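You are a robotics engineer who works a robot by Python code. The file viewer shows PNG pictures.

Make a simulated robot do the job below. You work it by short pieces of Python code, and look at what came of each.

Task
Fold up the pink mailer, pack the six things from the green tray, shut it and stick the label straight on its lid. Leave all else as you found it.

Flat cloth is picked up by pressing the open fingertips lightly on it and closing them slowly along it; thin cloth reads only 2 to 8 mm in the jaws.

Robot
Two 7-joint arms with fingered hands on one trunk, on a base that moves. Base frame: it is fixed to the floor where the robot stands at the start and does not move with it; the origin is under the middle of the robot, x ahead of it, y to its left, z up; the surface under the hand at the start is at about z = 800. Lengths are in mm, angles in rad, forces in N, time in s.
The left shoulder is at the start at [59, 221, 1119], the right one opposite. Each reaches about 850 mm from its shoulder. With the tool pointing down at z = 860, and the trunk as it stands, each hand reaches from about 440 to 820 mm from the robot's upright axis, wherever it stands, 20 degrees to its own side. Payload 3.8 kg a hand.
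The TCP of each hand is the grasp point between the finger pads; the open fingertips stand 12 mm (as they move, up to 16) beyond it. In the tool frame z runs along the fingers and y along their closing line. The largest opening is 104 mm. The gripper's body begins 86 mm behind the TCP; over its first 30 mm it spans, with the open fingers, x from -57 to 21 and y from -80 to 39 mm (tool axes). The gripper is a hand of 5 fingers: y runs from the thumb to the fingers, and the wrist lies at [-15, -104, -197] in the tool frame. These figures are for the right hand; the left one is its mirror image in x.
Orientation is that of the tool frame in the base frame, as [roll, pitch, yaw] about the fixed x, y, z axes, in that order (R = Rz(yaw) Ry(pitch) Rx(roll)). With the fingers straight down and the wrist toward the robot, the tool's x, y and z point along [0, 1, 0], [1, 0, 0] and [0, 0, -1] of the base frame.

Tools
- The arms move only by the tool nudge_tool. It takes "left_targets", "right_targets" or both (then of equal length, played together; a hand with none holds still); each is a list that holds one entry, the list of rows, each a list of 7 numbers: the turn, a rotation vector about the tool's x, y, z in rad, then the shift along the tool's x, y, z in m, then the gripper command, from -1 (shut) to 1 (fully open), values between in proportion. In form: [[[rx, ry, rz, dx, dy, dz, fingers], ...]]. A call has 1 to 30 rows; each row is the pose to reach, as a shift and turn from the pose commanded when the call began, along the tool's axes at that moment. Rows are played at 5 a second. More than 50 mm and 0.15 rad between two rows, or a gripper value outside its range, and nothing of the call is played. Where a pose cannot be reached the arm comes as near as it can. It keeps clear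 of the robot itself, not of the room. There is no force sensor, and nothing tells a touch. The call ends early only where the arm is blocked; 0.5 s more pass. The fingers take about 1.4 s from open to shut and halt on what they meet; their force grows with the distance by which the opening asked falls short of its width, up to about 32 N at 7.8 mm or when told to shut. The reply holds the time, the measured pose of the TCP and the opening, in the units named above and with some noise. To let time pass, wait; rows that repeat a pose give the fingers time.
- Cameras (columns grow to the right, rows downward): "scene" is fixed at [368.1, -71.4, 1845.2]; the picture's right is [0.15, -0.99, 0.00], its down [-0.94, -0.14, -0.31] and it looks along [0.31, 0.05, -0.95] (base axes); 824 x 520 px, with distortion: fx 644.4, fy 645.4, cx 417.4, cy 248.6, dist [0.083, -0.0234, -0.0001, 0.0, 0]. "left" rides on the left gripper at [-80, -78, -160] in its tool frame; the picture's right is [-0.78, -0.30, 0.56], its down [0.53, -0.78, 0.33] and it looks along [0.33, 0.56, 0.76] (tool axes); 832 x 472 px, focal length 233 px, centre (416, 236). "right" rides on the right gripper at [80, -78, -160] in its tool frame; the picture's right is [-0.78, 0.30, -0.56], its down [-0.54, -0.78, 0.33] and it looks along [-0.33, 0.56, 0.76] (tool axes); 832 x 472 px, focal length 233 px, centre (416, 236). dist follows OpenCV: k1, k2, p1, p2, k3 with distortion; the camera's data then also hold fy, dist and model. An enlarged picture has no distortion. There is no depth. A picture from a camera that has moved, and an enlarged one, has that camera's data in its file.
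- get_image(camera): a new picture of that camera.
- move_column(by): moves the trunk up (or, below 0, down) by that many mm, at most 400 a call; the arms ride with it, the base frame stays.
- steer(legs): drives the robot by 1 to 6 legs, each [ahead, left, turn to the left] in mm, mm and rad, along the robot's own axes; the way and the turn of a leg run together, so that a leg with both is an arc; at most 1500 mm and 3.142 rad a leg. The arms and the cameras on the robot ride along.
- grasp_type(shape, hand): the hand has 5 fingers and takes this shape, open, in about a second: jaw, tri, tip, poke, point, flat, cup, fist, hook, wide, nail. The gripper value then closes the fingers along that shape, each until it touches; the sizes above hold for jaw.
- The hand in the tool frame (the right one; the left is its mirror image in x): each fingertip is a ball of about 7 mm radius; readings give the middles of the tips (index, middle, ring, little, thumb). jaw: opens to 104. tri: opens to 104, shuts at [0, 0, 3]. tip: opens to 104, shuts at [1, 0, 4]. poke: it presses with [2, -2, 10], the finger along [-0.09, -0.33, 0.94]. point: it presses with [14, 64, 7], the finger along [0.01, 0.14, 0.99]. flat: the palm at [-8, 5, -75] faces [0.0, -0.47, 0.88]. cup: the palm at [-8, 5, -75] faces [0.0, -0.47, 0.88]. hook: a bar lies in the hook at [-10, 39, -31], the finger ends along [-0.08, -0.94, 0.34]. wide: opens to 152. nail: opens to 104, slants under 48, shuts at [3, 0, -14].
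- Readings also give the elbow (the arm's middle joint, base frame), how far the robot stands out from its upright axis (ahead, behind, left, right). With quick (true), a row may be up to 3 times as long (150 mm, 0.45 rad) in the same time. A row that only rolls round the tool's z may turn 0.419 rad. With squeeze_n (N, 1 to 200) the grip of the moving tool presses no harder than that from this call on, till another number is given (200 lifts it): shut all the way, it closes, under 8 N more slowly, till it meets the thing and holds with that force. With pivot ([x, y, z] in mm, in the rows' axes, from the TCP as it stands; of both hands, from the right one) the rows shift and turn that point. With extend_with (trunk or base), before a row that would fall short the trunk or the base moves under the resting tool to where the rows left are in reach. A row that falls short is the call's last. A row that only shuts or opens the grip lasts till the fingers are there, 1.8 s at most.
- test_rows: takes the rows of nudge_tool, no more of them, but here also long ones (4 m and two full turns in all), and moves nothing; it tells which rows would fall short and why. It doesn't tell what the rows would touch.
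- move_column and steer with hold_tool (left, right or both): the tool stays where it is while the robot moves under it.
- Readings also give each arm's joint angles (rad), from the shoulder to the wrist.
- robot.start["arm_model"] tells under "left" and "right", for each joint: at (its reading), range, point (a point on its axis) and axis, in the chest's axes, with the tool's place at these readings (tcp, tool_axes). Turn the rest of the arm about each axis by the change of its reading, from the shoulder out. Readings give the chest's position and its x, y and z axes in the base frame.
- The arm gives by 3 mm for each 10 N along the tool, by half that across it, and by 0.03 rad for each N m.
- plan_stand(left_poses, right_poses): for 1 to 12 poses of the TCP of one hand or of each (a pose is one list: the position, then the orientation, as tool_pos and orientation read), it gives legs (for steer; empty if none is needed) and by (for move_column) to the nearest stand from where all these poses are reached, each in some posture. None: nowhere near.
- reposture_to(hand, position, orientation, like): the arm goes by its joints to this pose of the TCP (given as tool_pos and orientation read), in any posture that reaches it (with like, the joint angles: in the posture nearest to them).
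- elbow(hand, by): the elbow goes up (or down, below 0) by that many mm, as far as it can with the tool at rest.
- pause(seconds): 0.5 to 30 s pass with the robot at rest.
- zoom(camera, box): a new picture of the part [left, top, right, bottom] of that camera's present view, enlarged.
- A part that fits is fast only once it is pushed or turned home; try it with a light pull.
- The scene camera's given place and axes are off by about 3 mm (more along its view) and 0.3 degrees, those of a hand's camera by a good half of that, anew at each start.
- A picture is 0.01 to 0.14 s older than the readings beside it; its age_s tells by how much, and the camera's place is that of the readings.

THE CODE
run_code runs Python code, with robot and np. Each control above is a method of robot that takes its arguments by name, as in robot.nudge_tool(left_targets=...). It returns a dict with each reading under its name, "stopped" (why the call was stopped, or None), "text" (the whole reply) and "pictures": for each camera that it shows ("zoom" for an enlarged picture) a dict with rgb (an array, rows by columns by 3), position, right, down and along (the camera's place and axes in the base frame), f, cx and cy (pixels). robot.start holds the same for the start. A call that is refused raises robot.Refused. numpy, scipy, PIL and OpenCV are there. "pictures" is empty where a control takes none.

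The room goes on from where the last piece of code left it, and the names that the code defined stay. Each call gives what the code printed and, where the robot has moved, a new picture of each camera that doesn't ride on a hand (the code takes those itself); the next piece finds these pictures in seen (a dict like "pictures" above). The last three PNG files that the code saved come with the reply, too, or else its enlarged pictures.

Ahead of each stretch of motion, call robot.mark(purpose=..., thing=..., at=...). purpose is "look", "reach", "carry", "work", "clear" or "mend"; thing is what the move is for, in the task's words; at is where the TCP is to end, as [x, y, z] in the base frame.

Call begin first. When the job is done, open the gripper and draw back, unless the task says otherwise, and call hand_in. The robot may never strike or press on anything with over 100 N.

Request:
begin()

```text
The code runs in /workdir/runs/start0.
clock: 0.0
left_tool_pos: [470.9, 381.3, 987.8]
left_orientation: [-3.14, 0.0, 1.571]
left_opening: 103.6
left_shape: jaw
left_fingertips: [[-6.0, 57.2, 3.1], [11.3, 58.6, 4.2], [28.6, 60.0, -0.1], [43.1, 56.7, -18.1], [0.2, -59.2, 2.1]]
left_joint angles: [0.497, 0.798, 0.3, 2.107, 0.874, -1.827, 0.195]
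left_elbow: [147.9, 439.0, 940.3]
right_tool_pos: [594.5, -46.9, 952.7]
right_orientation: [-3.14, -0.001, 1.572]
right_opening: 103.8
right_shape: jaw
right_fingertips: [[6.2, 58.5, 3.0], [-11.1, 59.3, 4.1], [-27.5, 59.1, 0.9], [-43.0, 56.9, -18.7], [0.3, -58.8, 1.9]]
right_joint angles: [1.323, 0.407, -0.97, 1.676, 0.639, -1.644, 0.922]
right_elbow: [318.5, -313.8, 1019.5]
trunk travel left (down, up): [-200.0, 256.0]
robot x, y, heading: [0.0, 1.2, -0.004]
stands out: [670.0, 327.0, 509.0, 389.0]
chest position: [20.5, -0.3, 1126.0]
chest axes: [[0.9851, 0.0, -0.1722], [0.0, 1.0, -0.0001], [0.1722, 0.0001, 0.9851]]
at 0 s; pictures: scene
```

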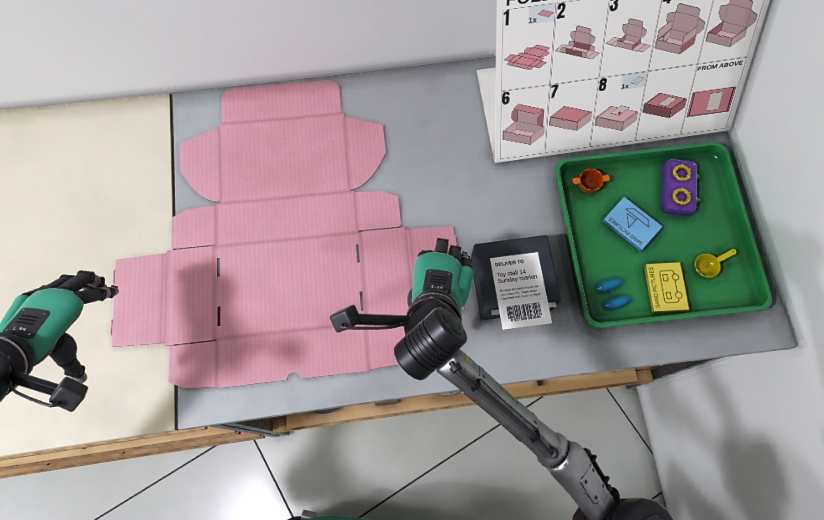

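```python
from PIL import Image
import cv2, json, os
print(robot.start.keys())
print({k:v for k,v in robot.start['pictures']['scene'].items() if k!='rgb'})
print(robot.start['arm_model'])
def save(p,name):
    Image.fromarray(p['rgb']).save(name)
r=robot.zoom(camera='scene',box=[485,0,785,170])
print(r['text'])
p=r['pictures']['zoom'];print({k:v for k,v in p.items() if k!='rgb'},p['rgb'].shape)
save(p,'z1.png')
r=robot.zoom(camera='scene',box=[90,60,490,410]);save(r['pictures']['zoom'],'z2.png')
r=robot.zoom(camera='scene',box=[460,130,800,350]);save(r['pictures']['zoom'],'z3.png')
```

```text
dict_keys(['stopped', 'text', 'clock', 'left_tool_pos', 'left_orientation', 'left_opening', 'left_shape', 'left_fingertips', 'left_joint angles', 'left_elbow', 'right_tool_pos', 'right_orientation', 'right_opening', 'right_shape', 'right_fingertips', 'right_joint angles', 'right_elbow', 'trunk travel left (down, up)', 'robot x, y, heading', 'stands out', 'chest position', 'chest axes', 'pictures', 'arm_model'])
{'position': array([ 368.1,  -71.4, 1845.2]), 'right': array([ 0.1483, -0.9889,  0.    ]), 'down': array([-0.9395, -0.1409, -0.3121]), 'along': array([ 0.3086,  0.0463, -0.95  ]), 'f': 644.4, 'cx': 417.4, 'cy': 248.6, 'fy': 645.4, 'dist': array([ 0.083 , -0.0234, -0.0001,  0.    ,  0.    ]), 'model': 'radial', 'age_s': 0.048}
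{'left': {'at': [0.49812, 0.79692, 0.30055, 2.10696, 0.87389, -1.82719, 0.1953], 'range': [[-1.15192, 2.96706], [-0.40143, 2.56563], [-2.56563, 2.56563], [0.03491, 2.51327], [-2.86234, 2.86234], [-2.00713, 2.00713], [-3.00197, 3.00197]], 'point': [[39.7, 152.0, 0.2], [39.7, 221.0, 0.2], [68.9, 283.7, -53.5], [159.0, 436.0, -160.0], [227.3, 437.6, -75.0], [330.7, 395.8, 118.1], [370.9, 395.8, 80.5]], 'axis': [[0.0, -1.0, -0.0001], [0.8784, 0.0, 0.478], [-0.3341, -0.7152, 0.6139], [0.5866, -0.6676, -0.4585], [-0.4636, 0.1875, -0.866], [-0.1327, -0.981, -0.1413], [-0.7299, 0.0002, 0.6835]], 'slides': [False, False, False, False, False, False, False], 'tcp': [467.5, 380.8, -58.3], 'tool_axes': [[0.0001, 1.0, -0.0003], [0.9852, 0.0, 0.1716], [0.1716, -0.0003, -0.9852]]}, 'right': {'at': [1.32366, 0.40596, -0.96953, 1.67534, 0.63897, -1.6441, 0.92171], 'range': [[-1.15192, 2.96706], [-0.40143, 2.56563], [-2.56563, 2.56563], [0.03491, 2.51327], [-2.86234, 2.86234], [-2.00713, 2.00713], [-3.00197, 3.00197]], 'point': [[39.7, -152.2, 0.2], [39.7, -221.2, 0.2], [117.7, -255.8, -19.5], [313.2, -314.1, -51.5], [378.5, -240.0, -5.3], [458.5, -62.7, 104.0], [498.6, -62.8, 66.4]], 'axis': [[0.0, -1.0, -0.0001], [-0.2444, 0.0001, -0.9697], [0.8909, -0.3949, -0.2245], [-0.0151, -0.5197, 0.8542], [0.3586, 0.7946, 0.4898], [0.5446, -0.6043, 0.5816], [0.7299, -0.0002, -0.6835]], 'slides': [False, False, False, False, False, False, False], 'tcp': [595.2, -47.8, -72.4], 'tool_axes': [[0.0, 1.0, -0.0002], [0.9852, 0.0, 0.1716], [0.1716, -0.0002, -0.9852]]}}
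2.82 times; it has an f, cx and cy of its own
{'position': array([ 368.1,  -71.4, 1845.2]), 'right': array([ 0.1483, -0.9889,  0.    ]), 'down': array([-0.9395, -0.1409, -0.3121]), 'along': array([ 0.3086,  0.0463, -0.95  ]), 'f': 1817.8, 'cx': -188.4, 'cy': 712.4, 'age_s': 0.048} (517, 824, 3)
at 0 s; pictures: z1.png, z2.png, z3.png
```

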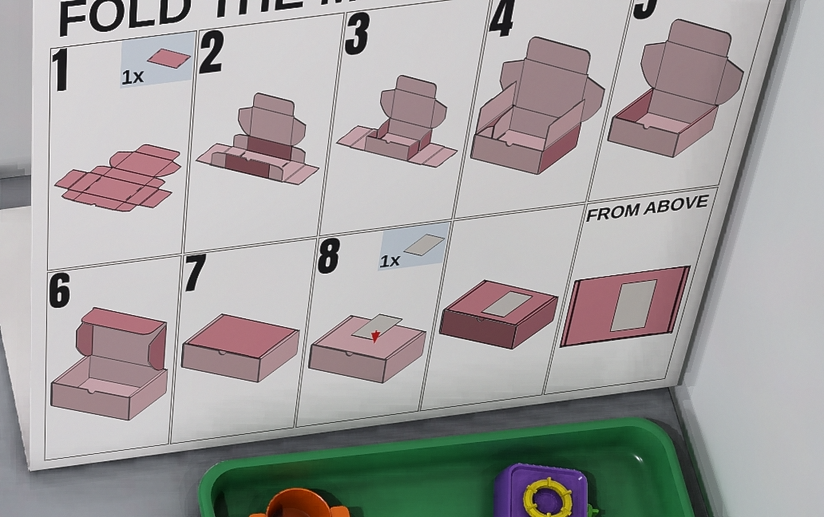

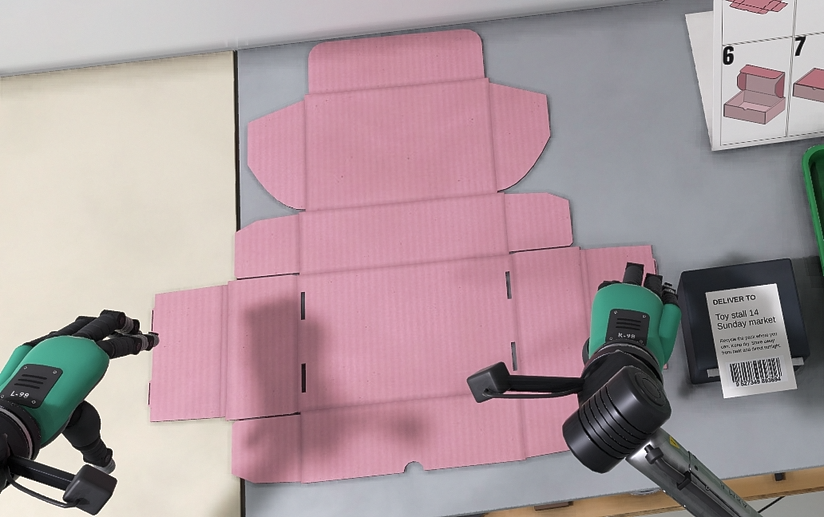

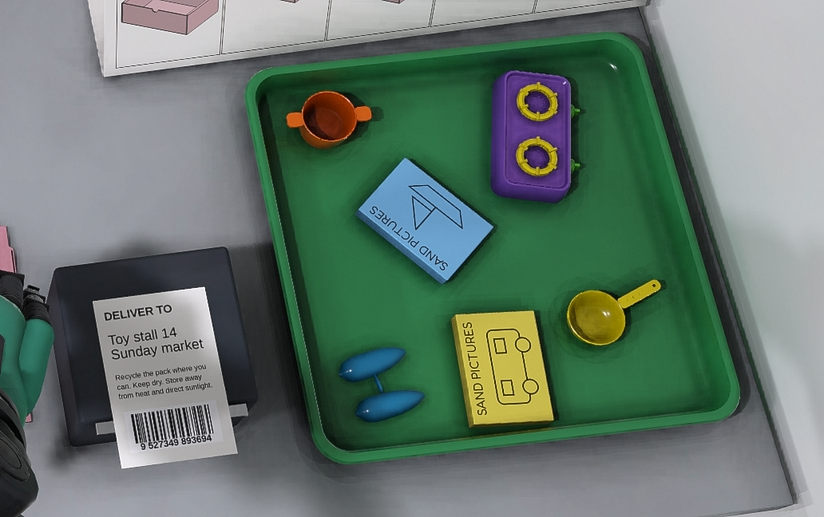

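```python
def Z(box,name,cam='scene'):
    r=robot.zoom(camera=cam,box=box);p=r['pictures']['zoom'];save(p,name);return p
Z([495,5,655,105],'z1.png')
Z([630,0,770,88],'z2.png')
Z([495,65,645,160],'z3.png')
```

```text
at 0 s; pictures: z1.png, z2.png, z3.png
```

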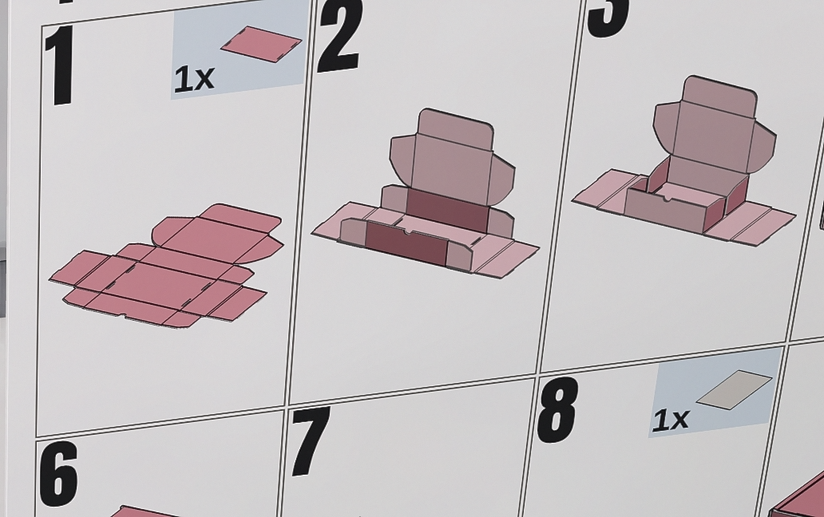

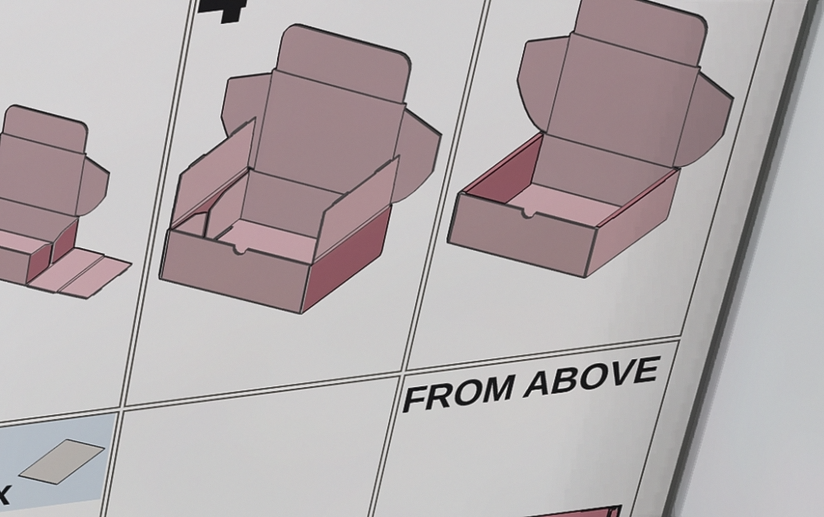

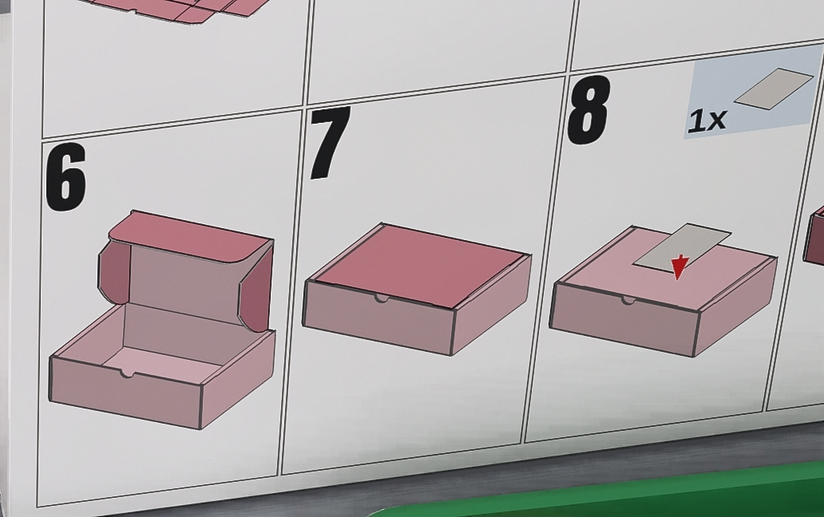

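```python
Z([620,50,750,135],'z1.png')
for c in ['left','right']:
    r=robot.get_image(camera=c);p=r['pictures'][c];save(p,c+'.png');print({k:v for k,v in p.items() if k!='rgb'})
```

```text
{'position': array([ 392.1,  301.8, 1149.4]), 'right': array([-0.2966, -0.7766, -0.556 ]), 'down': array([-0.7778,  0.5342, -0.3312]), 'along': array([ 0.5541,  0.3343, -0.7624]), 'f': 232.7, 'cx': 416.0, 'cy': 236.0, 'age_s': 0.045}
{'position': array([ 516. ,   31.5, 1113.5]), 'right': array([ 0.2964, -0.7757,  0.5572]), 'down': array([-0.778 , -0.5345, -0.3302]), 'along': array([ 0.554 , -0.3356, -0.7619]), 'f': 232.7, 'cx': 416.0, 'cy': 236.0, 'age_s': 0.042}
at 0 s; pictures: z1.png, left.png, right.png
```

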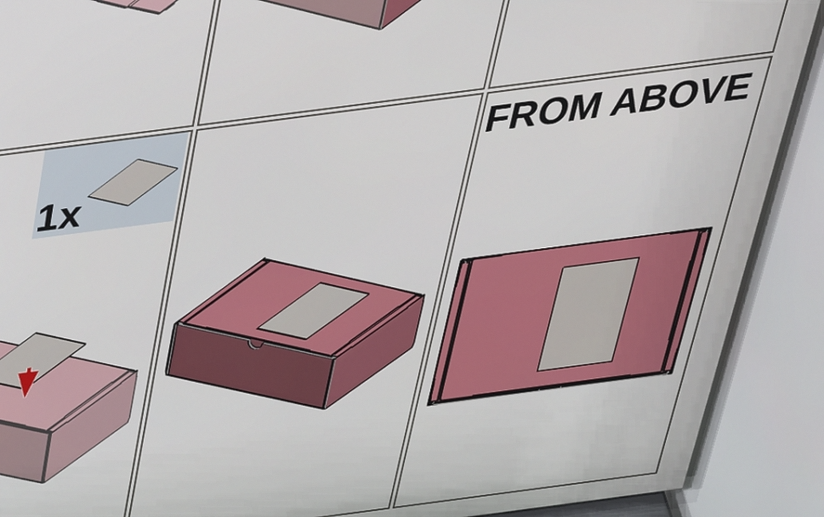

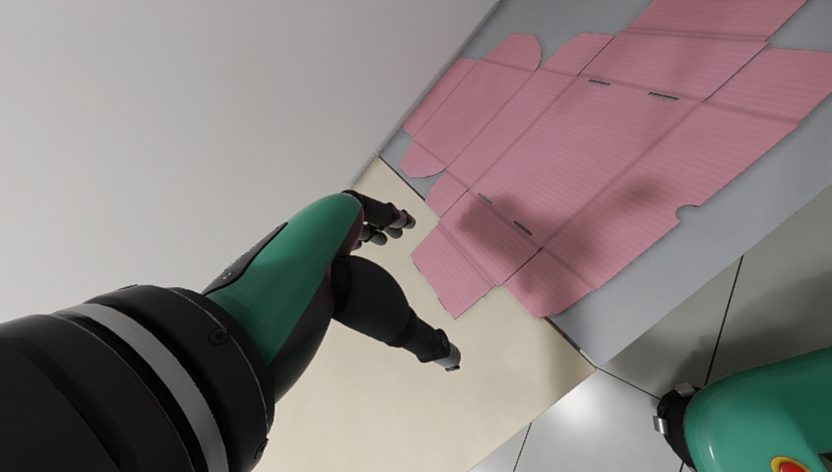

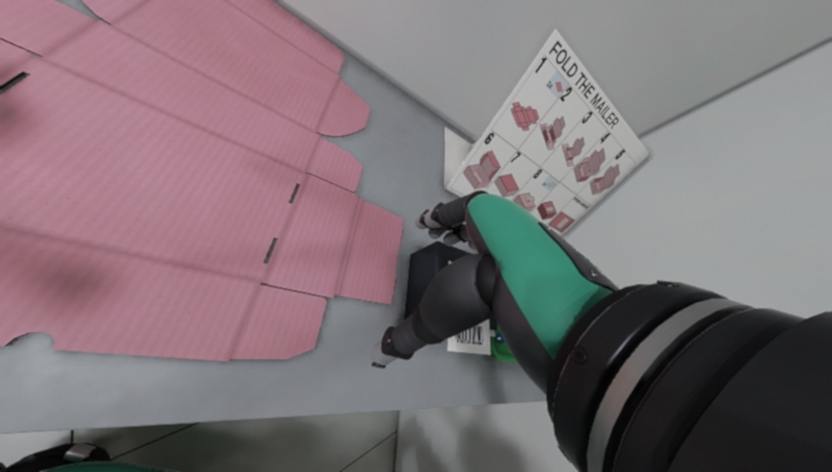

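```python
from scipy.spatial.transform import Rotation as Rot
def proj(p,P):
    P=np.asarray(P,float);d=P-p['position']
    x=d@p['right'];y=d@p['down'];z=d@p['along']
    x=x/z;y=y/z
    if 'dist' in p and p['dist'] is not None:
        k1,k2,p1,p2,k3=p['dist'];r2=x*x+y*y;s=1+k1*r2+k2*r2**2+k3*r2**3
        x,y=x*s+2*p1*x*y+p2*(r2+2*x*x),y*s+p1*(r2+2*y*y)+2*p2*x*y
    return np.stack([p['cx']+p['f']*x,p['cy']+p.get('fy',p['f'])*y],-1)
def ray(p,uv):
    u,v=uv;x=(u-p['cx'])/p['f'];y=(v-p['cy'])/p.get('fy',p['f'])
    if 'dist' in p and p['dist'] is not None:
        q=cv2.undistortPoints(np.array([[[x,y]]],float),np.eye(3),np.array(p['dist'],float))[0,0];x,y=q
    d=p['along']+x*p['right']+y*p['down'];return d/np.linalg.norm(d)
def onz(p,uv,z):
    d=ray(p,uv);return p['position']+d*(z-p['position'][2])/d[2]
def tri(obs):
    A=np.zeros((3,3));b=np.zeros(3)
    for p,uv in obs:
        d=ray(p,uv);M=np.eye(3)-np.outer(d,d);A+=M;b+=M@p['position']
    X=np.linalg.solve(A,b)
    res=[np.linalg.norm(np.cross(X-p['position'],ray(p,uv))) for p,uv in obs]
    return X,np.round(res,1)
def ortho(p,x0,x1,y0,y1,z,s=2,grid=50,name=None):
    # image: up = +x, right = -y
    W=int((y1-y0)*s);H=int((x1-x0)*s)
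    yy=y1-(np.arange(W))/s;xx=x1-(np.arange(H))/s
    X,Y=np.meshgrid(xx,yy,indexing='ij');P=np.stack([X,Y,np.full_like(X,z)],-1)
    uv=proj(p,P).astype(np.float32)
    im=cv2.remap(p['rgb'],uv[...,0],uv[...,1],cv2.INTER_CUBIC).copy()
    if grid:
        for x in range(int(np.ceil(x0/grid))*grid,int(x1)+1,grid):
            r=int((x1-x)*s);cv2.line(im,(0,r),(12,r),(0,0,255),1);cv2.putText(im,str(x),(14,r+4),0,0.4,(0,0,255),1)
            for y in range(int(np.ceil(y0/grid))*grid,int(y1)+1,grid):
                c=int((y1-y)*s);cv2.drawMarker(im,(c,r),(0,0,255),cv2.MARKER_CROSS,6,1)
        for y in range(int(np.ceil(y0/grid))*grid,int(y1)+1,grid):
            c=int((y1-y)*s);cv2.putText(im,str(y),(c-12,12),0,0.4,(0,0,255),1)
    if name: Image.fromarray(im).save(name)
    return im
np.set_printoptions(precision=1,suppress=True,linewidth=160)
zs=Z([90,60,490,410],'z2.png')
S0=robot.get_image(camera='scene')['pictures']['scene']
L0=robot.get_image(camera='left')['pictures']['left']
R0=robot.get_image(camera='right')['pictures']['right']
ortho(zs,420,1100,-180,480,802,s=1.5,name='o1.png')
ortho(R0,420,1100,-180,480,802,s=1.5,name='o2.png')
ortho(L0,420,1100,-180,480,802,s=1.5,name='o3.png');
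```

```text
at 0 s; pictures: o1.png, o2.png, o3.png
```

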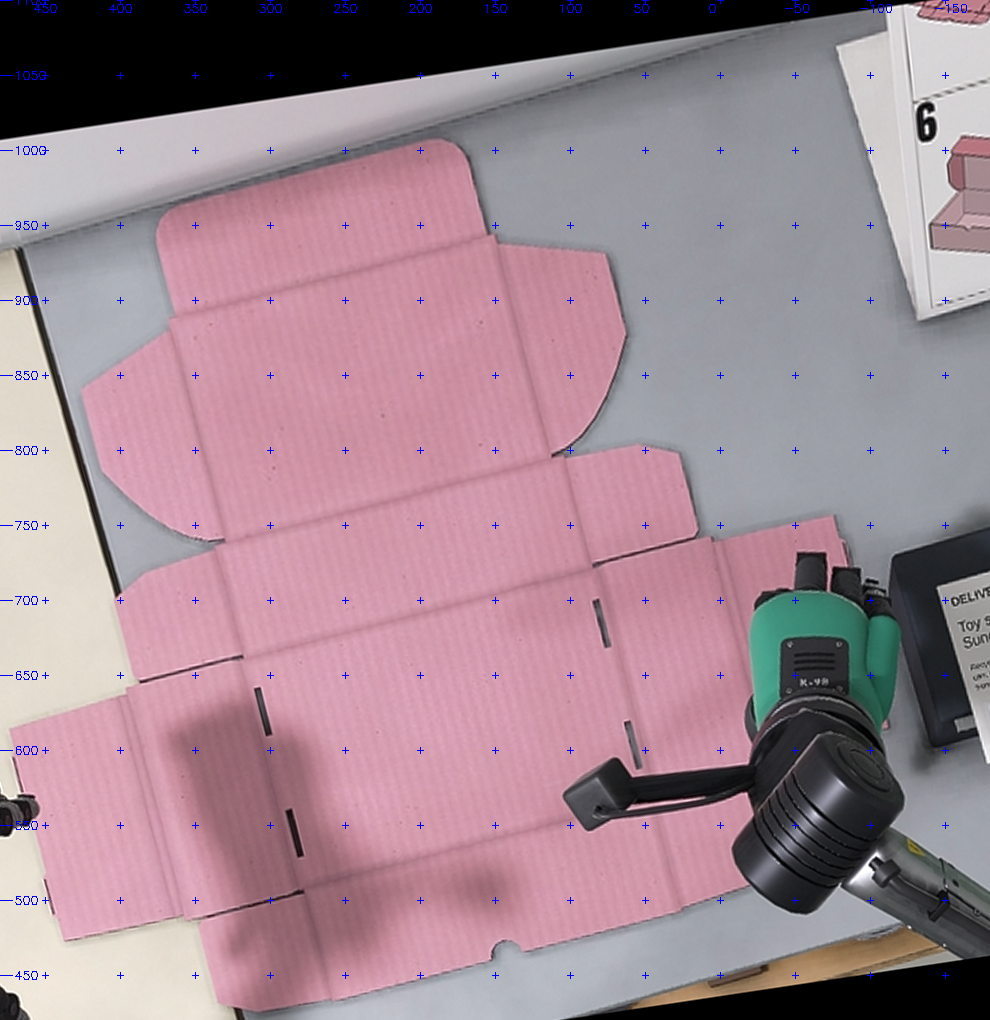

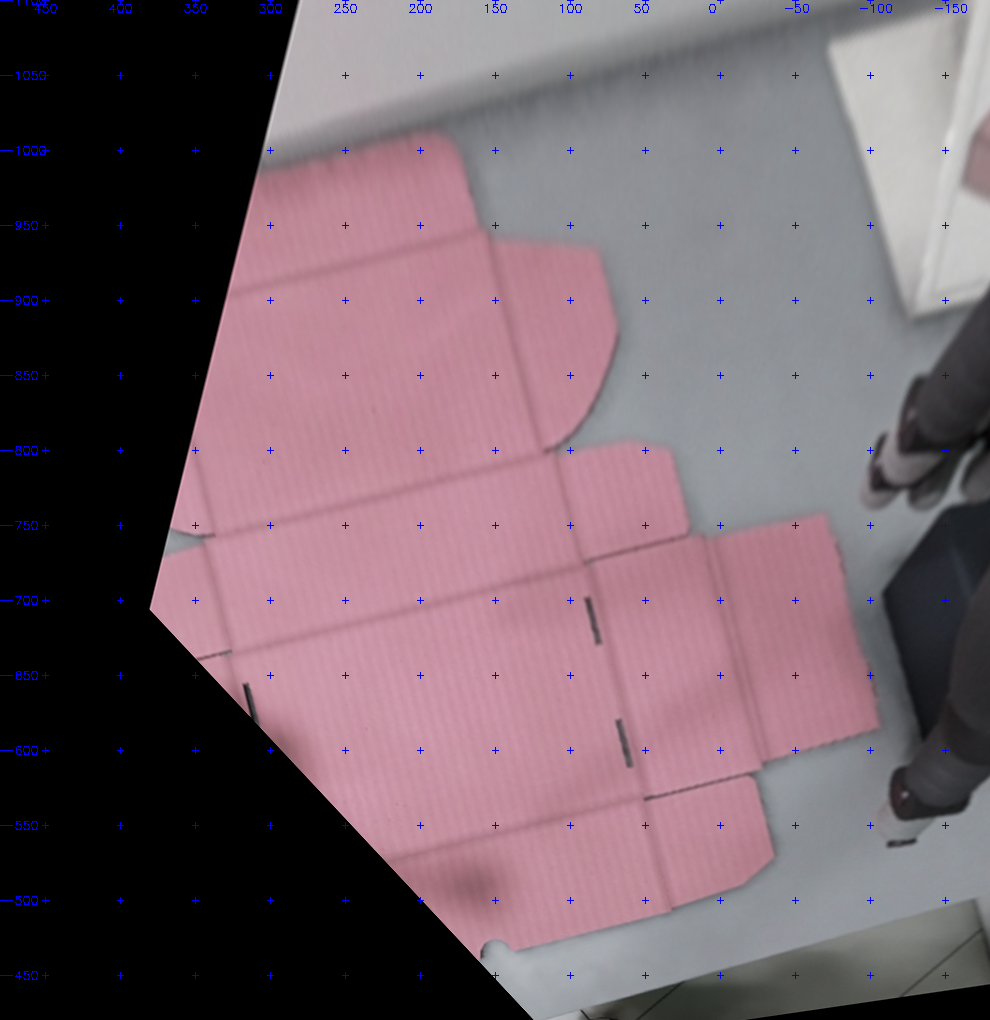

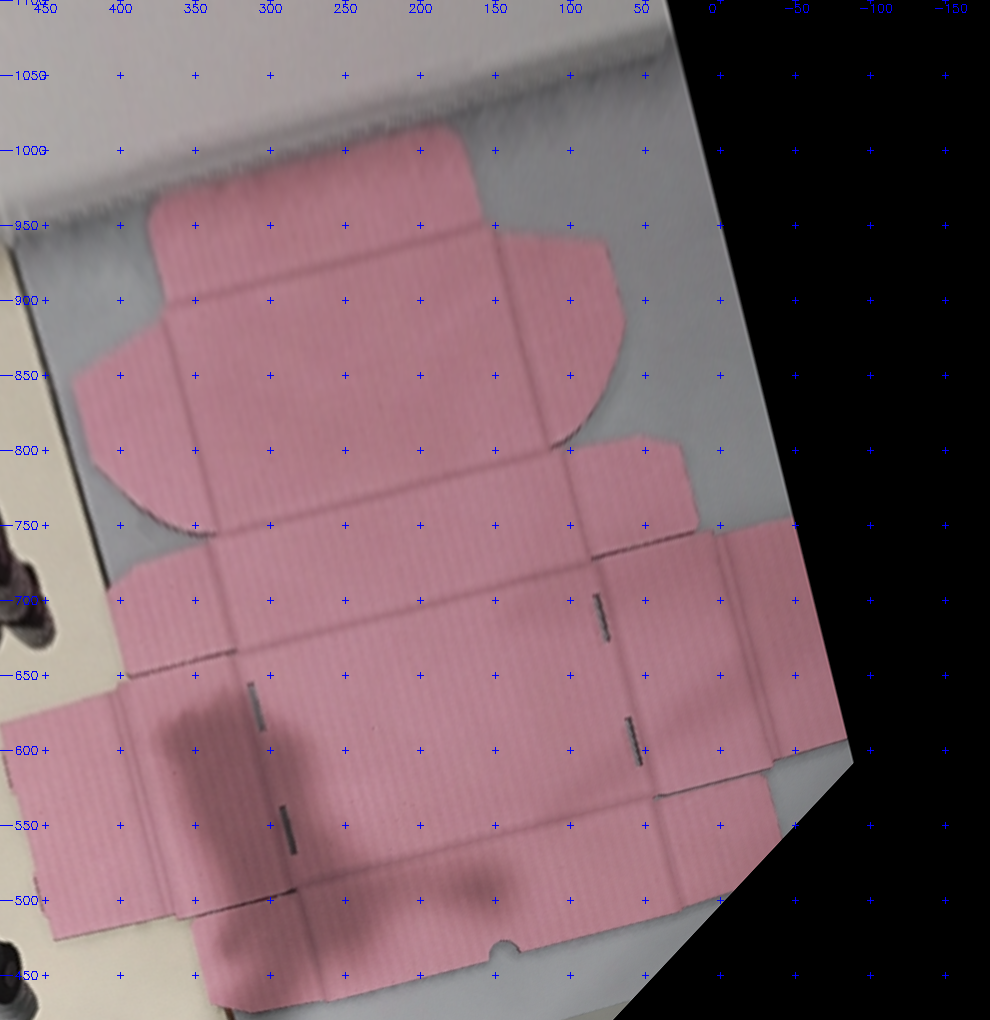

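```python
def Rz(a): return np.array([[np.cos(a),-np.sin(a),0],[np.sin(a),np.cos(a),0],[0,0,1.]])
B={'o':np.array([615.5,181.5,800.]),'a':np.radians(14.5)}
def b2w(p,B_=None):
    B_=B_ or B; return np.asarray(p,float)@Rz(B_['a']).T+B_['o']
def w2b(p,B_=None):
    B_=B_ or B; return (np.asarray(p,float)-B_['o'])@Rz(B_['a'])
def orthoB(p,x0,x1,y0,y1,z,s=2,grid=50,name=None,B_=None):
    W=int((y1-y0)*s);H=int((x1-x0)*s)
    yy=y1-(np.arange(W))/s;xx=x1-(np.arange(H))/s
    X,Y=np.meshgrid(xx,yy,indexing='ij');P=b2w(np.stack([X,Y,np.full_like(X,z)],-1),B_)
    uv=proj(p,P).astype(np.float32)
    im=cv2.remap(p['rgb'],uv[...,0],uv[...,1],cv2.INTER_CUBIC).copy()
    if grid:
        for x in range(int(np.ceil(x0/grid))*grid,int(x1)+1,grid):
            r=int((x1-x)*s);cv2.putText(im,str(x),(2,r+4),0,0.4,(0,0,255),1)
            for y in range(int(np.ceil(y0/grid))*grid,int(y1)+1,grid):
                c=int((y1-y)*s);cv2.drawMarker(im,(c,r),(0,0,255),cv2.MARKER_CROSS,6,1)
        for y in range(int(np.ceil(y0/grid))*grid,int(y1)+1,grid):
            c=int((y1-y)*s);cv2.putText(im,str(y),(c-12,12),0,0.4,(0,0,255),1)
    if name: Image.fromarray(im).save(name)
    return im
def zoomat(P,half,cam='scene',base=None):
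    base=base or (S0 if cam=='scene' else robot.get_image(camera=cam)['pictures'][cam])
    u,v=proj(base,P);H,W=base['rgb'].shape[:2];hw=half;hh=half*H/W
    u=np.clip(u,hw,W-hw);v=np.clip(v,hh,H-hh)
    return robot.zoom(camera=cam,box=[float(u-hw),float(v-hh),float(u+hw),float(v+hh)])['pictures']['zoom']
def mosaic(x0,x1,y0,y1,z,s=2,grid=50,name=None,tile=160,B_=None):
    rows=[]
    W=int((y1-y0)*s);H=int((x1-x0)*s);out=np.zeros((H,W,3),np.uint8)
    for xa in np.arange(x1,x0,-tile):
        for ya in np.arange(y1,y0,-tile*1.5):
            xb=max(x0,xa-tile);yb=max(y0,ya-tile*1.5)
            p=zoomat(b2w([(xa+xb)/2,(ya+yb)/2,z],B_),tile*0.65)
            im=orthoB(p,xb,xa,yb,ya,z,s,grid=0,B_=B_)
            r=int(round((x1-xa)*s));c=int(round((y1-ya)*s));h,w=im.shape[:2]
            out[r:r+h,c:c+w]=im[:H-r,:W-c]
    im=out
    if grid:
        for x in range(int(np.ceil(x0/grid))*grid,int(x1)+1,grid):
            r=int((x1-x)*s);cv2.putText(im,str(x),(2,r+4),0,0.4,(0,0,255),1)
            for y in range(int(np.ceil(y0/grid))*grid,int(y1)+1,grid):
                c=int((y1-y)*s);cv2.drawMarker(im,(c,r),(0,0,255),cv2.MARKER_CROSS,6,1)
        for y in range(int(np.ceil(y0/grid))*grid,int(y1)+1,grid):
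            c=int((y1-y)*s);cv2.putText(im,str(y),(c-12,12),0,0.4,(0,0,255),1)
    if name: Image.fromarray(im).save(name)
    return im
mosaic(-230,430,-330,330,2,s=2,name='o1.png')
Z([100,230,260,400],'z1.png')
Z([160,70,410,250],'z2.png');
```

```text
at 0 s; pictures: o1.png, z1.png, z2.png
```

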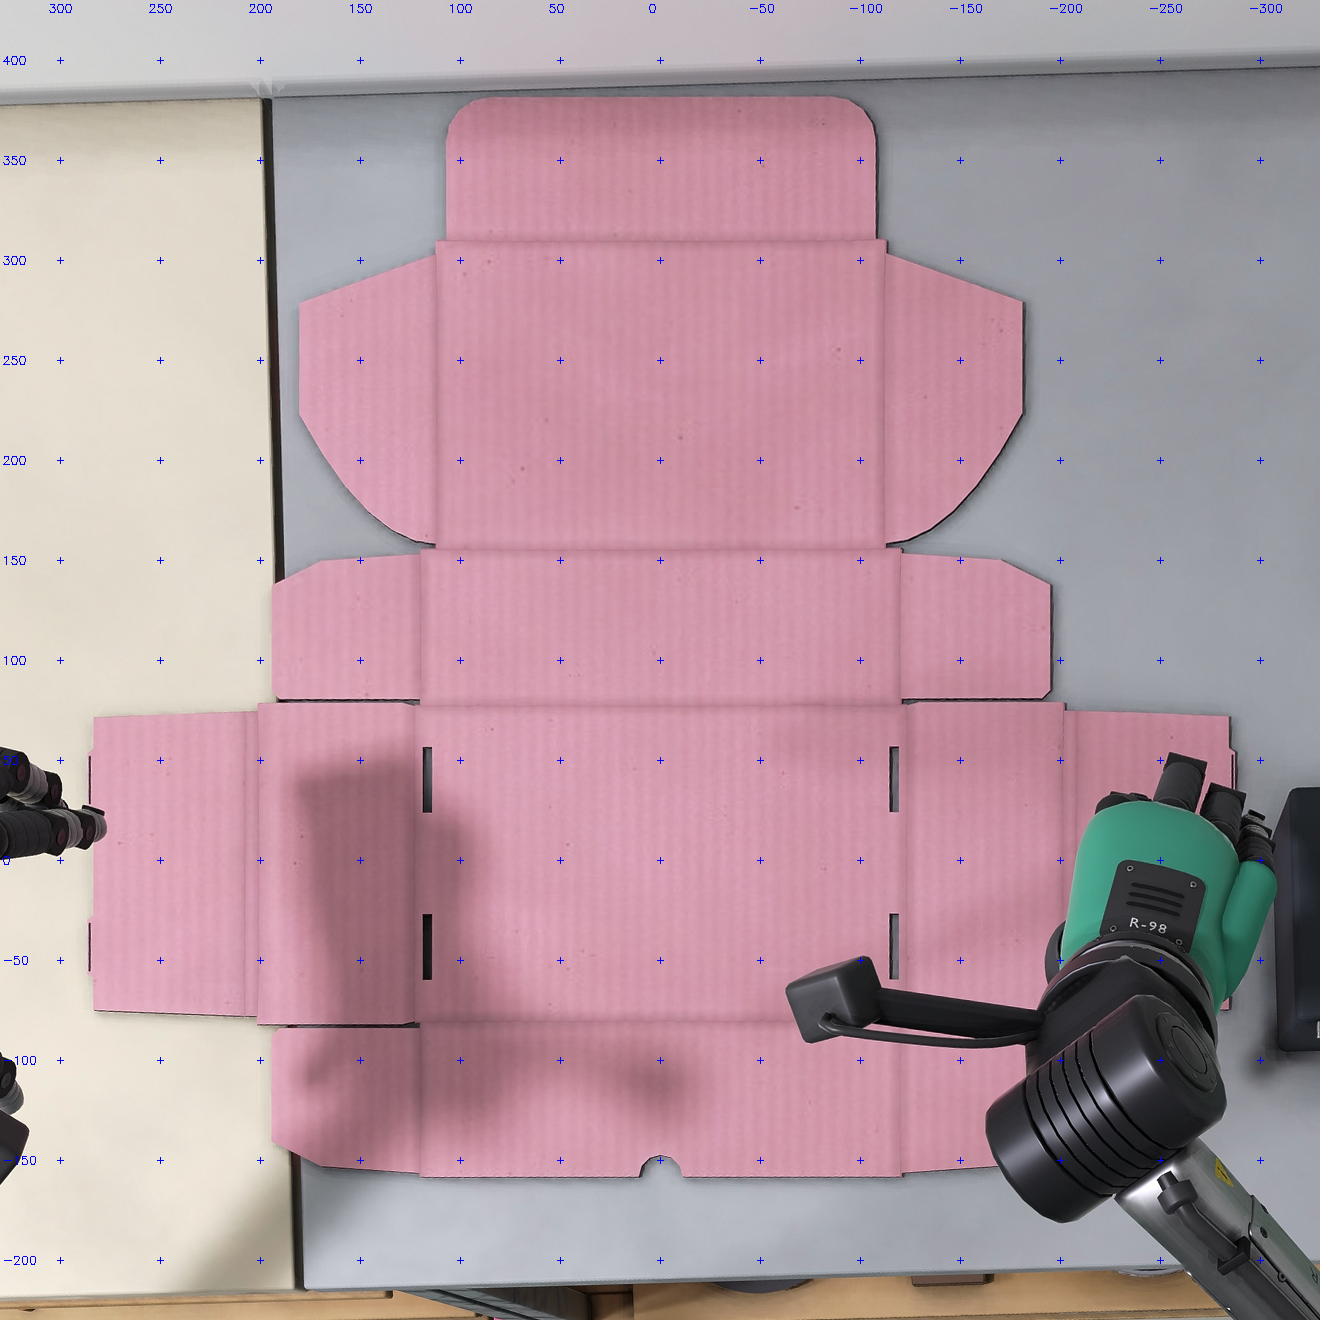

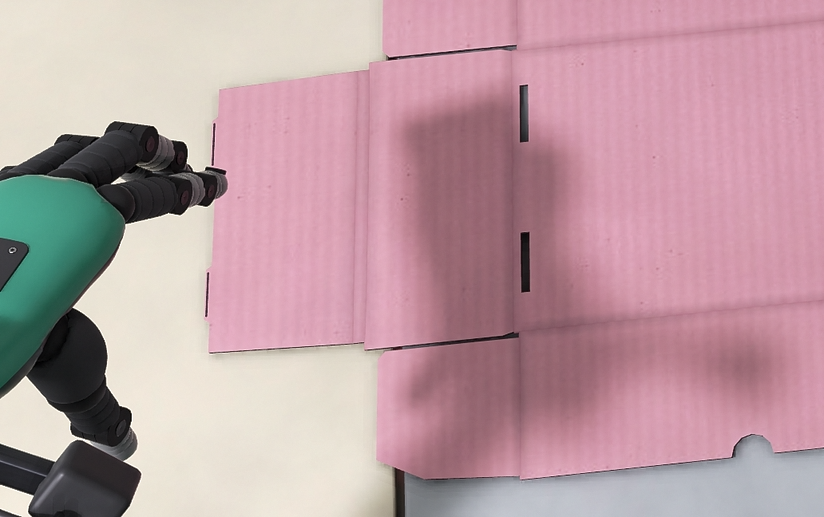

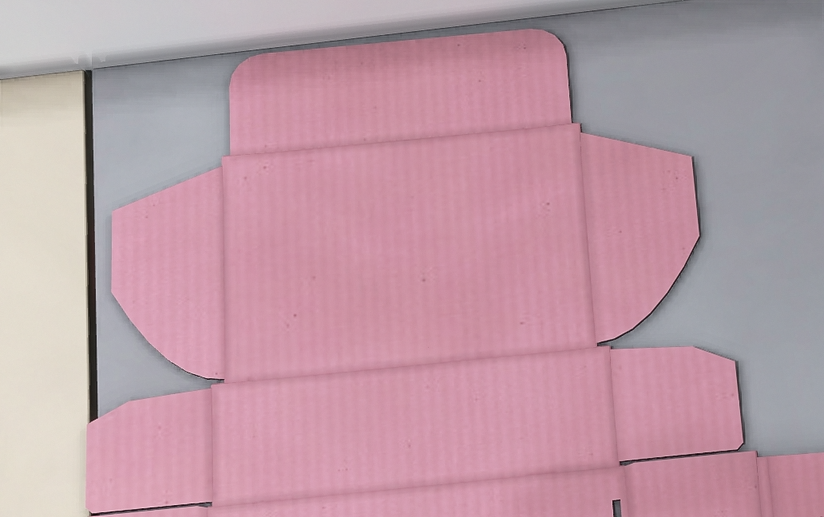

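```python
Z([340,170,520,390],'z1.png','right')
Z([340,170,520,390],'z2.png','left')
Z([0,260,140,420],'z3.png');
```

```text
at 0 s; pictures: z1.png, z2.png, z3.png
```

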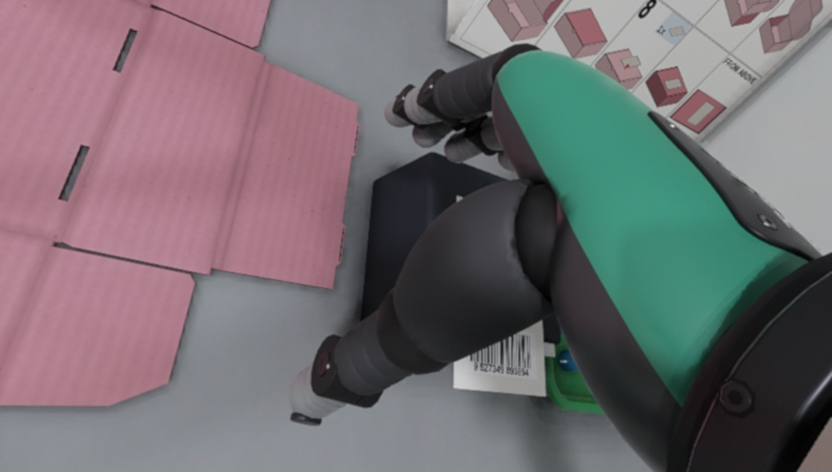

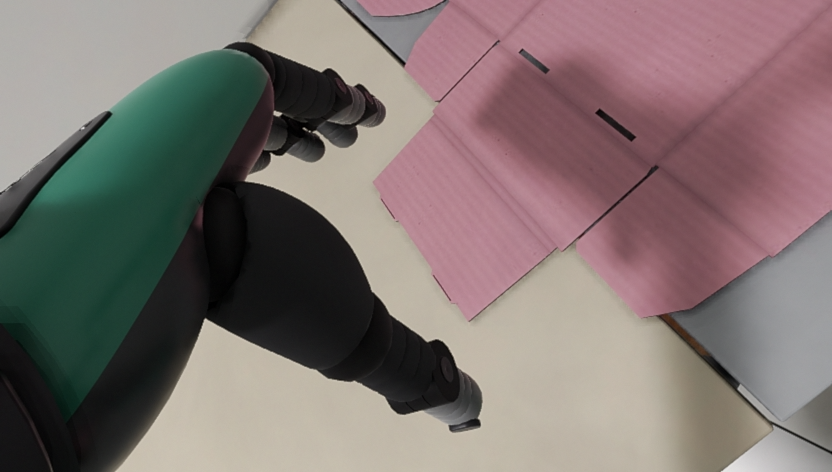

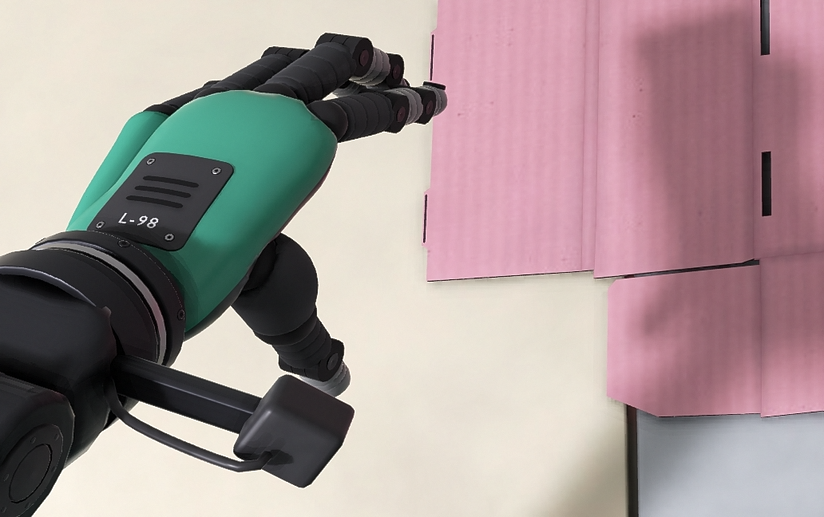

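```python
Z([200,260,400,380],'z1.png','right')
Z([480,160,760,330],'z2.png','left')
Z([280,60,440,260],'z3.png','right');
```

```text
at 0 s; pictures: z1.png, z2.png, z3.png
```

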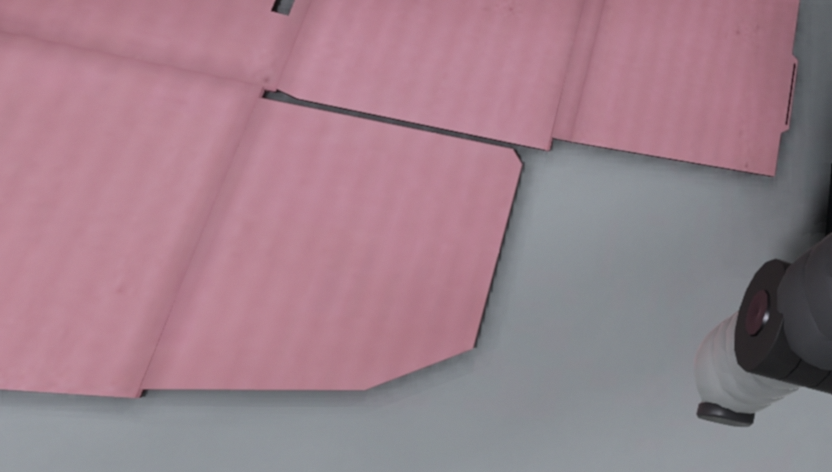

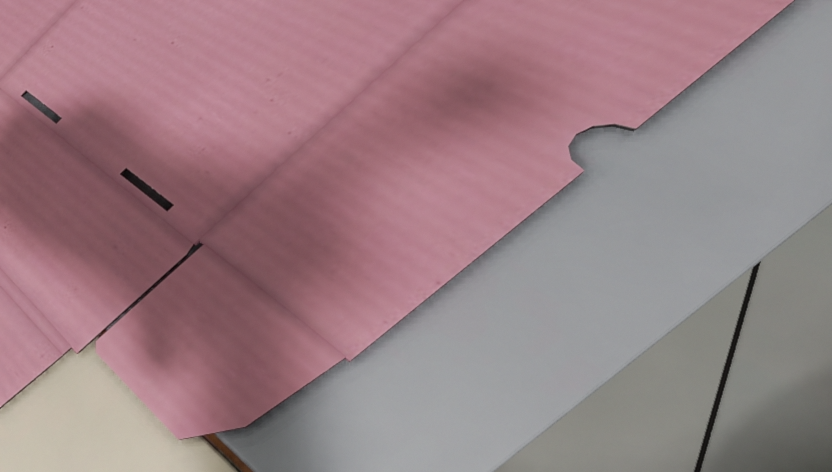

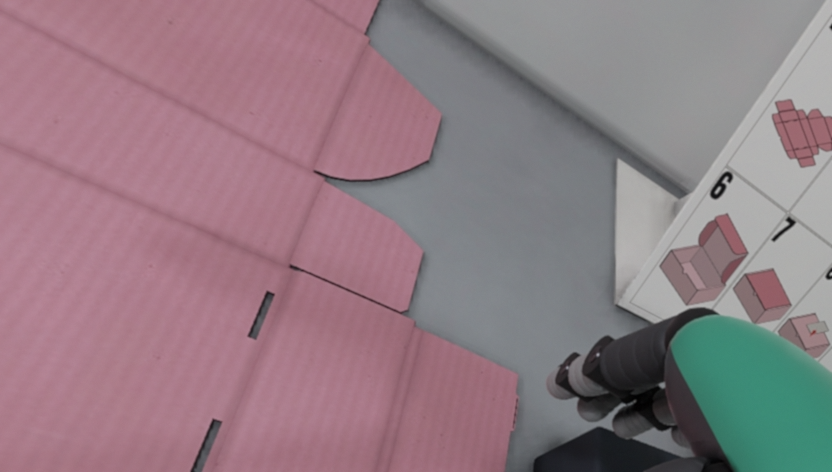

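```python
def mosaicC(cam,x0,x1,y0,y1,z,s=3,tile=80,B_=None):
    base={'scene':S0}.get(cam) or robot.get_image(camera=cam)['pictures'][cam]
    Hh,Ww=base['rgb'].shape[:2]
    W=int((y1-y0)*s);H=int((x1-x0)*s)
    yy=y1-(np.arange(W))/s;xx=x1-(np.arange(H))/s
    X,Y=np.meshgrid(xx,yy,indexing='ij');P=b2w(np.stack([X,Y,np.full_like(X,z)],-1),B_)
    uv0=proj(base,P);out=np.zeros((H,W,3),np.uint8);done=np.zeros((H,W),bool)
    tw,th=Ww/4,Hh/4
    for i in range(4):
        for j in range(4):
            m=(uv0[...,0]>=i*tw)&(uv0[...,0]<(i+1)*tw)&(uv0[...,1]>=j*th)&(uv0[...,1]<(j+1)*th)
            if m.sum()<50: continue
            p=robot.zoom(camera=cam,box=[max(0,i*tw-8),max(0,j*th-6),min(Ww,(i+1)*tw+8),min(Hh,(j+1)*th+6)])['pictures']['zoom']
            uv=proj(p,P).astype(np.float32)
            im=cv2.remap(p['rgb'],uv[...,0],uv[...,1],cv2.INTER_LINEAR)
            out[m]=im[m]
    return out
MS={c:mosaicC(c,-200,410,-320,320,2,s=3) for c in ['scene','left','right']}
def pink(im):
    im=im.astype(float);return (im[...,0]-im[...,1])/(im.sum(-1)/3+10)
rgb=np.stack([np.clip(pink(MS[c])*700,0,255) for c in ['scene','left','right']],-1).astype(np.uint8)
Image.fromarray(rgb).resize((1280,1220)).save('o1.png')
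```

```text
at 0 s; pictures: o1.png
```

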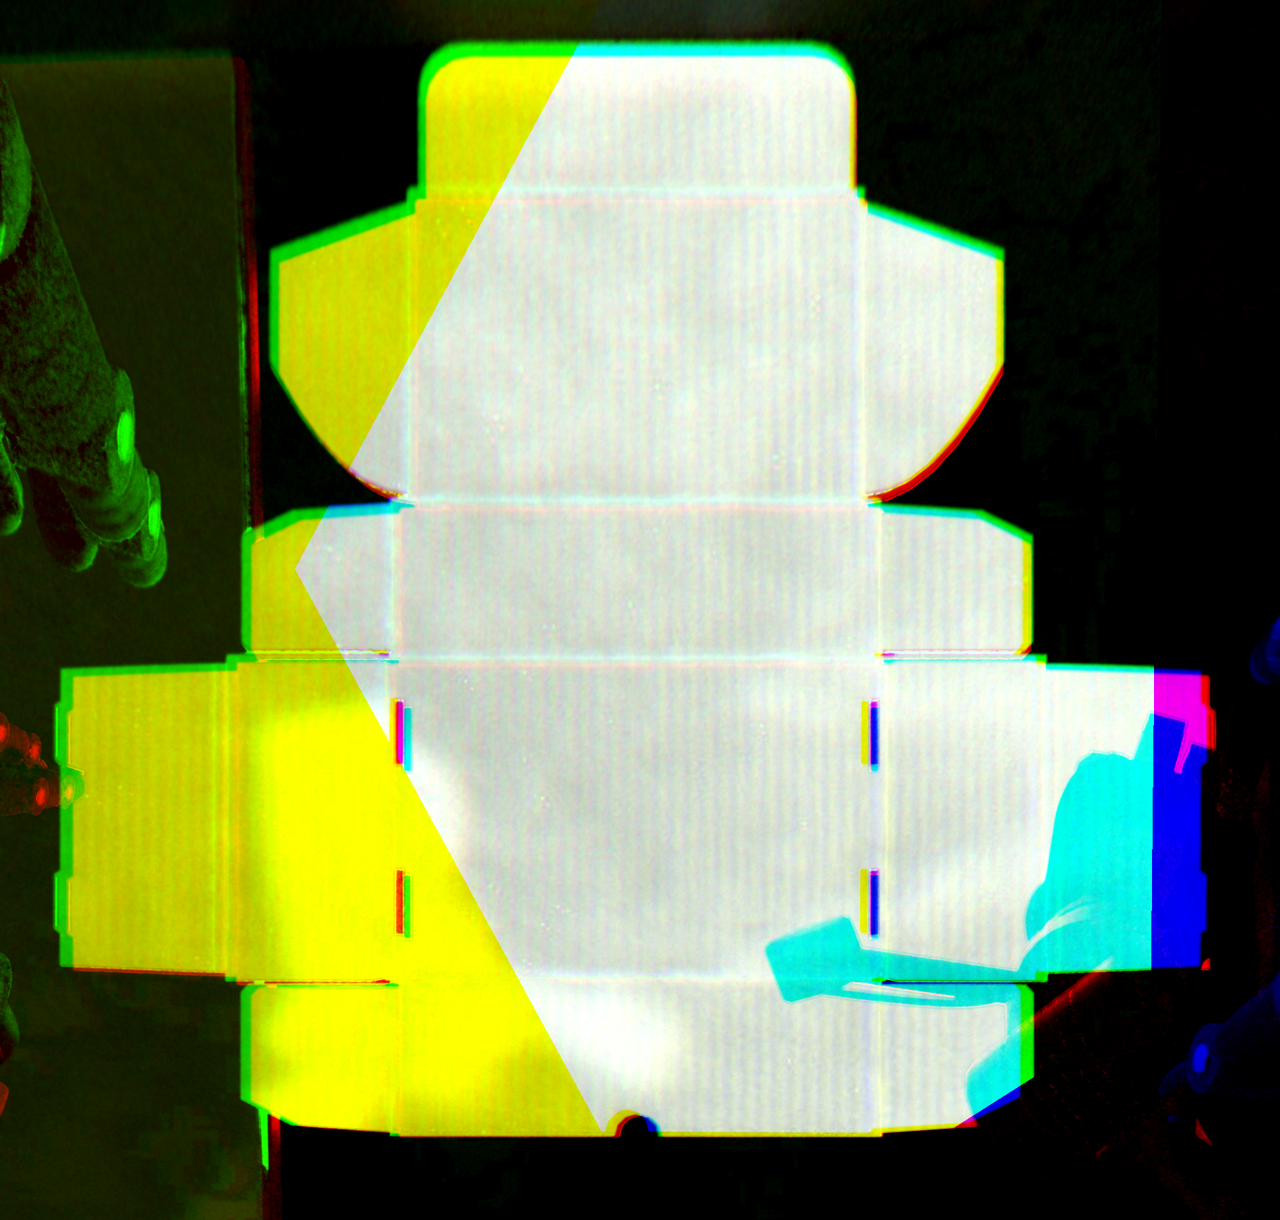

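```python
from scipy.optimize import least_squares
CAM0={'scene':S0,'left':L0,'right':R0}
feats={'slotLB':(40,116.5),'slotLF':(-43,116.5),'slotRB':(40,-117),'slotRF':(-43,-117),'notch':(-152,0),
'cBL':(79,124),'cBR':(79,-124),'cFL':(-82,124),'cFR':(-82,-124),
'inLF':(-75,283),'inLB':(71,283),'inRB':(72,-284),'inRF':(-75,-284),
'oLB':(79,198),'oRB':(79,-198),'oLF':(-82,198),
'earBL':(144,188),'earBR':(144,-188),'earFL':(-146,188),
'wingL':(278,180),'wingR':(278,-181),'lidL':(308,111),'lidR':(308,-111),'tuckL':(374,99),'tuckR':(374,-99),'hL':(156,117),'hR':(156,-117),'fwL':(-157,121),'fwR':(-157,-121)}
PK={c:cv2.GaussianBlur(np.clip(pink(MS[c]),0.02,0.25).astype(np.float32),(0,0),1.5) for c in MS}
def px(x,y): return int(round((410-x)*3)),int(round((320-y)*3))
obs={}
for n,(x,y) in feats.items():
    r,c=px(x,y);h=66 if n.startswith('slot') else 45;w=45
    T=PK['scene'][r-h:r+h,c-w:c+w];o={'scene':(x,y)};txt=''
    for cam in ['left','right']:
        m=30;I=PK[cam][max(0,r-h-m):r+h+m,c-w-m:c+w+m]
        if (MS[cam][max(0,r-h-m):r+h+m,c-w-m:c+w+m].sum(-1)==0).mean()>0.05: continue
        R_=cv2.matchTemplate(I,T,cv2.TM_CCOEFF_NORMED);_,mx,_,(j,i)=cv2.minMaxLoc(R_)
        def sub(a,b,c_): return 0.5*(a-c_)/(a-2*b+c_)
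        if 0<i<R_.shape[0]-1 and 0<j<R_.shape[1]-1:
            di=i+sub(R_[i-1,j],R_[i,j],R_[i+1,j])-m;dj=j+sub(R_[i,j-1],R_[i,j],R_[i,j+1])-m
            txt+=f' {cam} dx {-di/3:.1f} dy {-dj/3:.1f} q {mx:.2f}'
            if mx>0.85: o[cam]=(x-di/3,y-dj/3)
    obs[n]=o;print(n,txt)
```

```text
slotLB  left dx 3.3 dy 4.1 q 1.00
slotLF  left dx 2.4 dy 3.8 q 0.99
slotRB  left dx 3.1 dy 0.5 q 0.99 right dx 3.3 dy 5.0 q 1.00
slotRF  left dx 2.0 dy 0.4 q 0.66 right dx 2.9 dy 5.4 q 0.66
notch  left dx 0.5 dy 2.4 q 1.00
cBL  left dx 3.5 dy 4.4 q 0.85
cBR  left dx 3.2 dy 0.8 q 0.94 right dx 3.3 dy 5.2 q 0.91
cFL  left dx 1.8 dy 4.5 q 0.98
cFR  right dx -6.4 dy -7.2 q 0.23
inLF  left dx 2.0 dy 6.7 q 1.00
inLB  left dx 4.2 dy 6.3 q 1.00
inRB  right dx 2.5 dy 4.2 q 1.00
inRF  right dx 2.6 dy 5.7 q 0.27
oLB  left dx 4.1 dy 5.3 q 1.00
oRB  left dx 3.5 dy -0.7 q 1.00 right dx 2.9 dy 4.4 q 1.00
oLF  left dx 1.8 dy 5.5 q 1.00
earBL  left dx 4.6 dy 5.5 q 0.99
earBR  left dx 4.6 dy -0.9 q 1.00 right dx 3.4 dy 4.2 q 1.00
earFL  left dx 1.1 dy 5.9 q 0.99
wingL  left dx 6.5 dy 5.0 q 0.95
wingR  left dx 6.3 dy -0.5 q 1.00 right dx 4.0 dy 3.6 q 1.00
lidL  left dx 6.3 dy 4.0 q 1.00
lidR  left dx 6.4 dy 1.0 q 1.00 right dx 4.3 dy 3.6 q 1.00
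tuckL  left dx 7.8 dy 3.4 q 1.00
tuckR  left dx 7.7 dy 0.9 q 1.00 right dx 5.2 dy 3.8 q 1.00
hL  left dx 4.7 dy 5.4 q 0.97 right dx 5.7 dy 5.5 q 1.00
hR  left dx 4.4 dy -0.0 q 0.99 right dx 3.6 dy 3.5 q 0.98
fwL  left dx 0.6 dy 4.8 q 1.00
fwR  right dx 2.2 dy 6.0 q 1.00
at 0 s; pictures: none, as the robot has not moved
```

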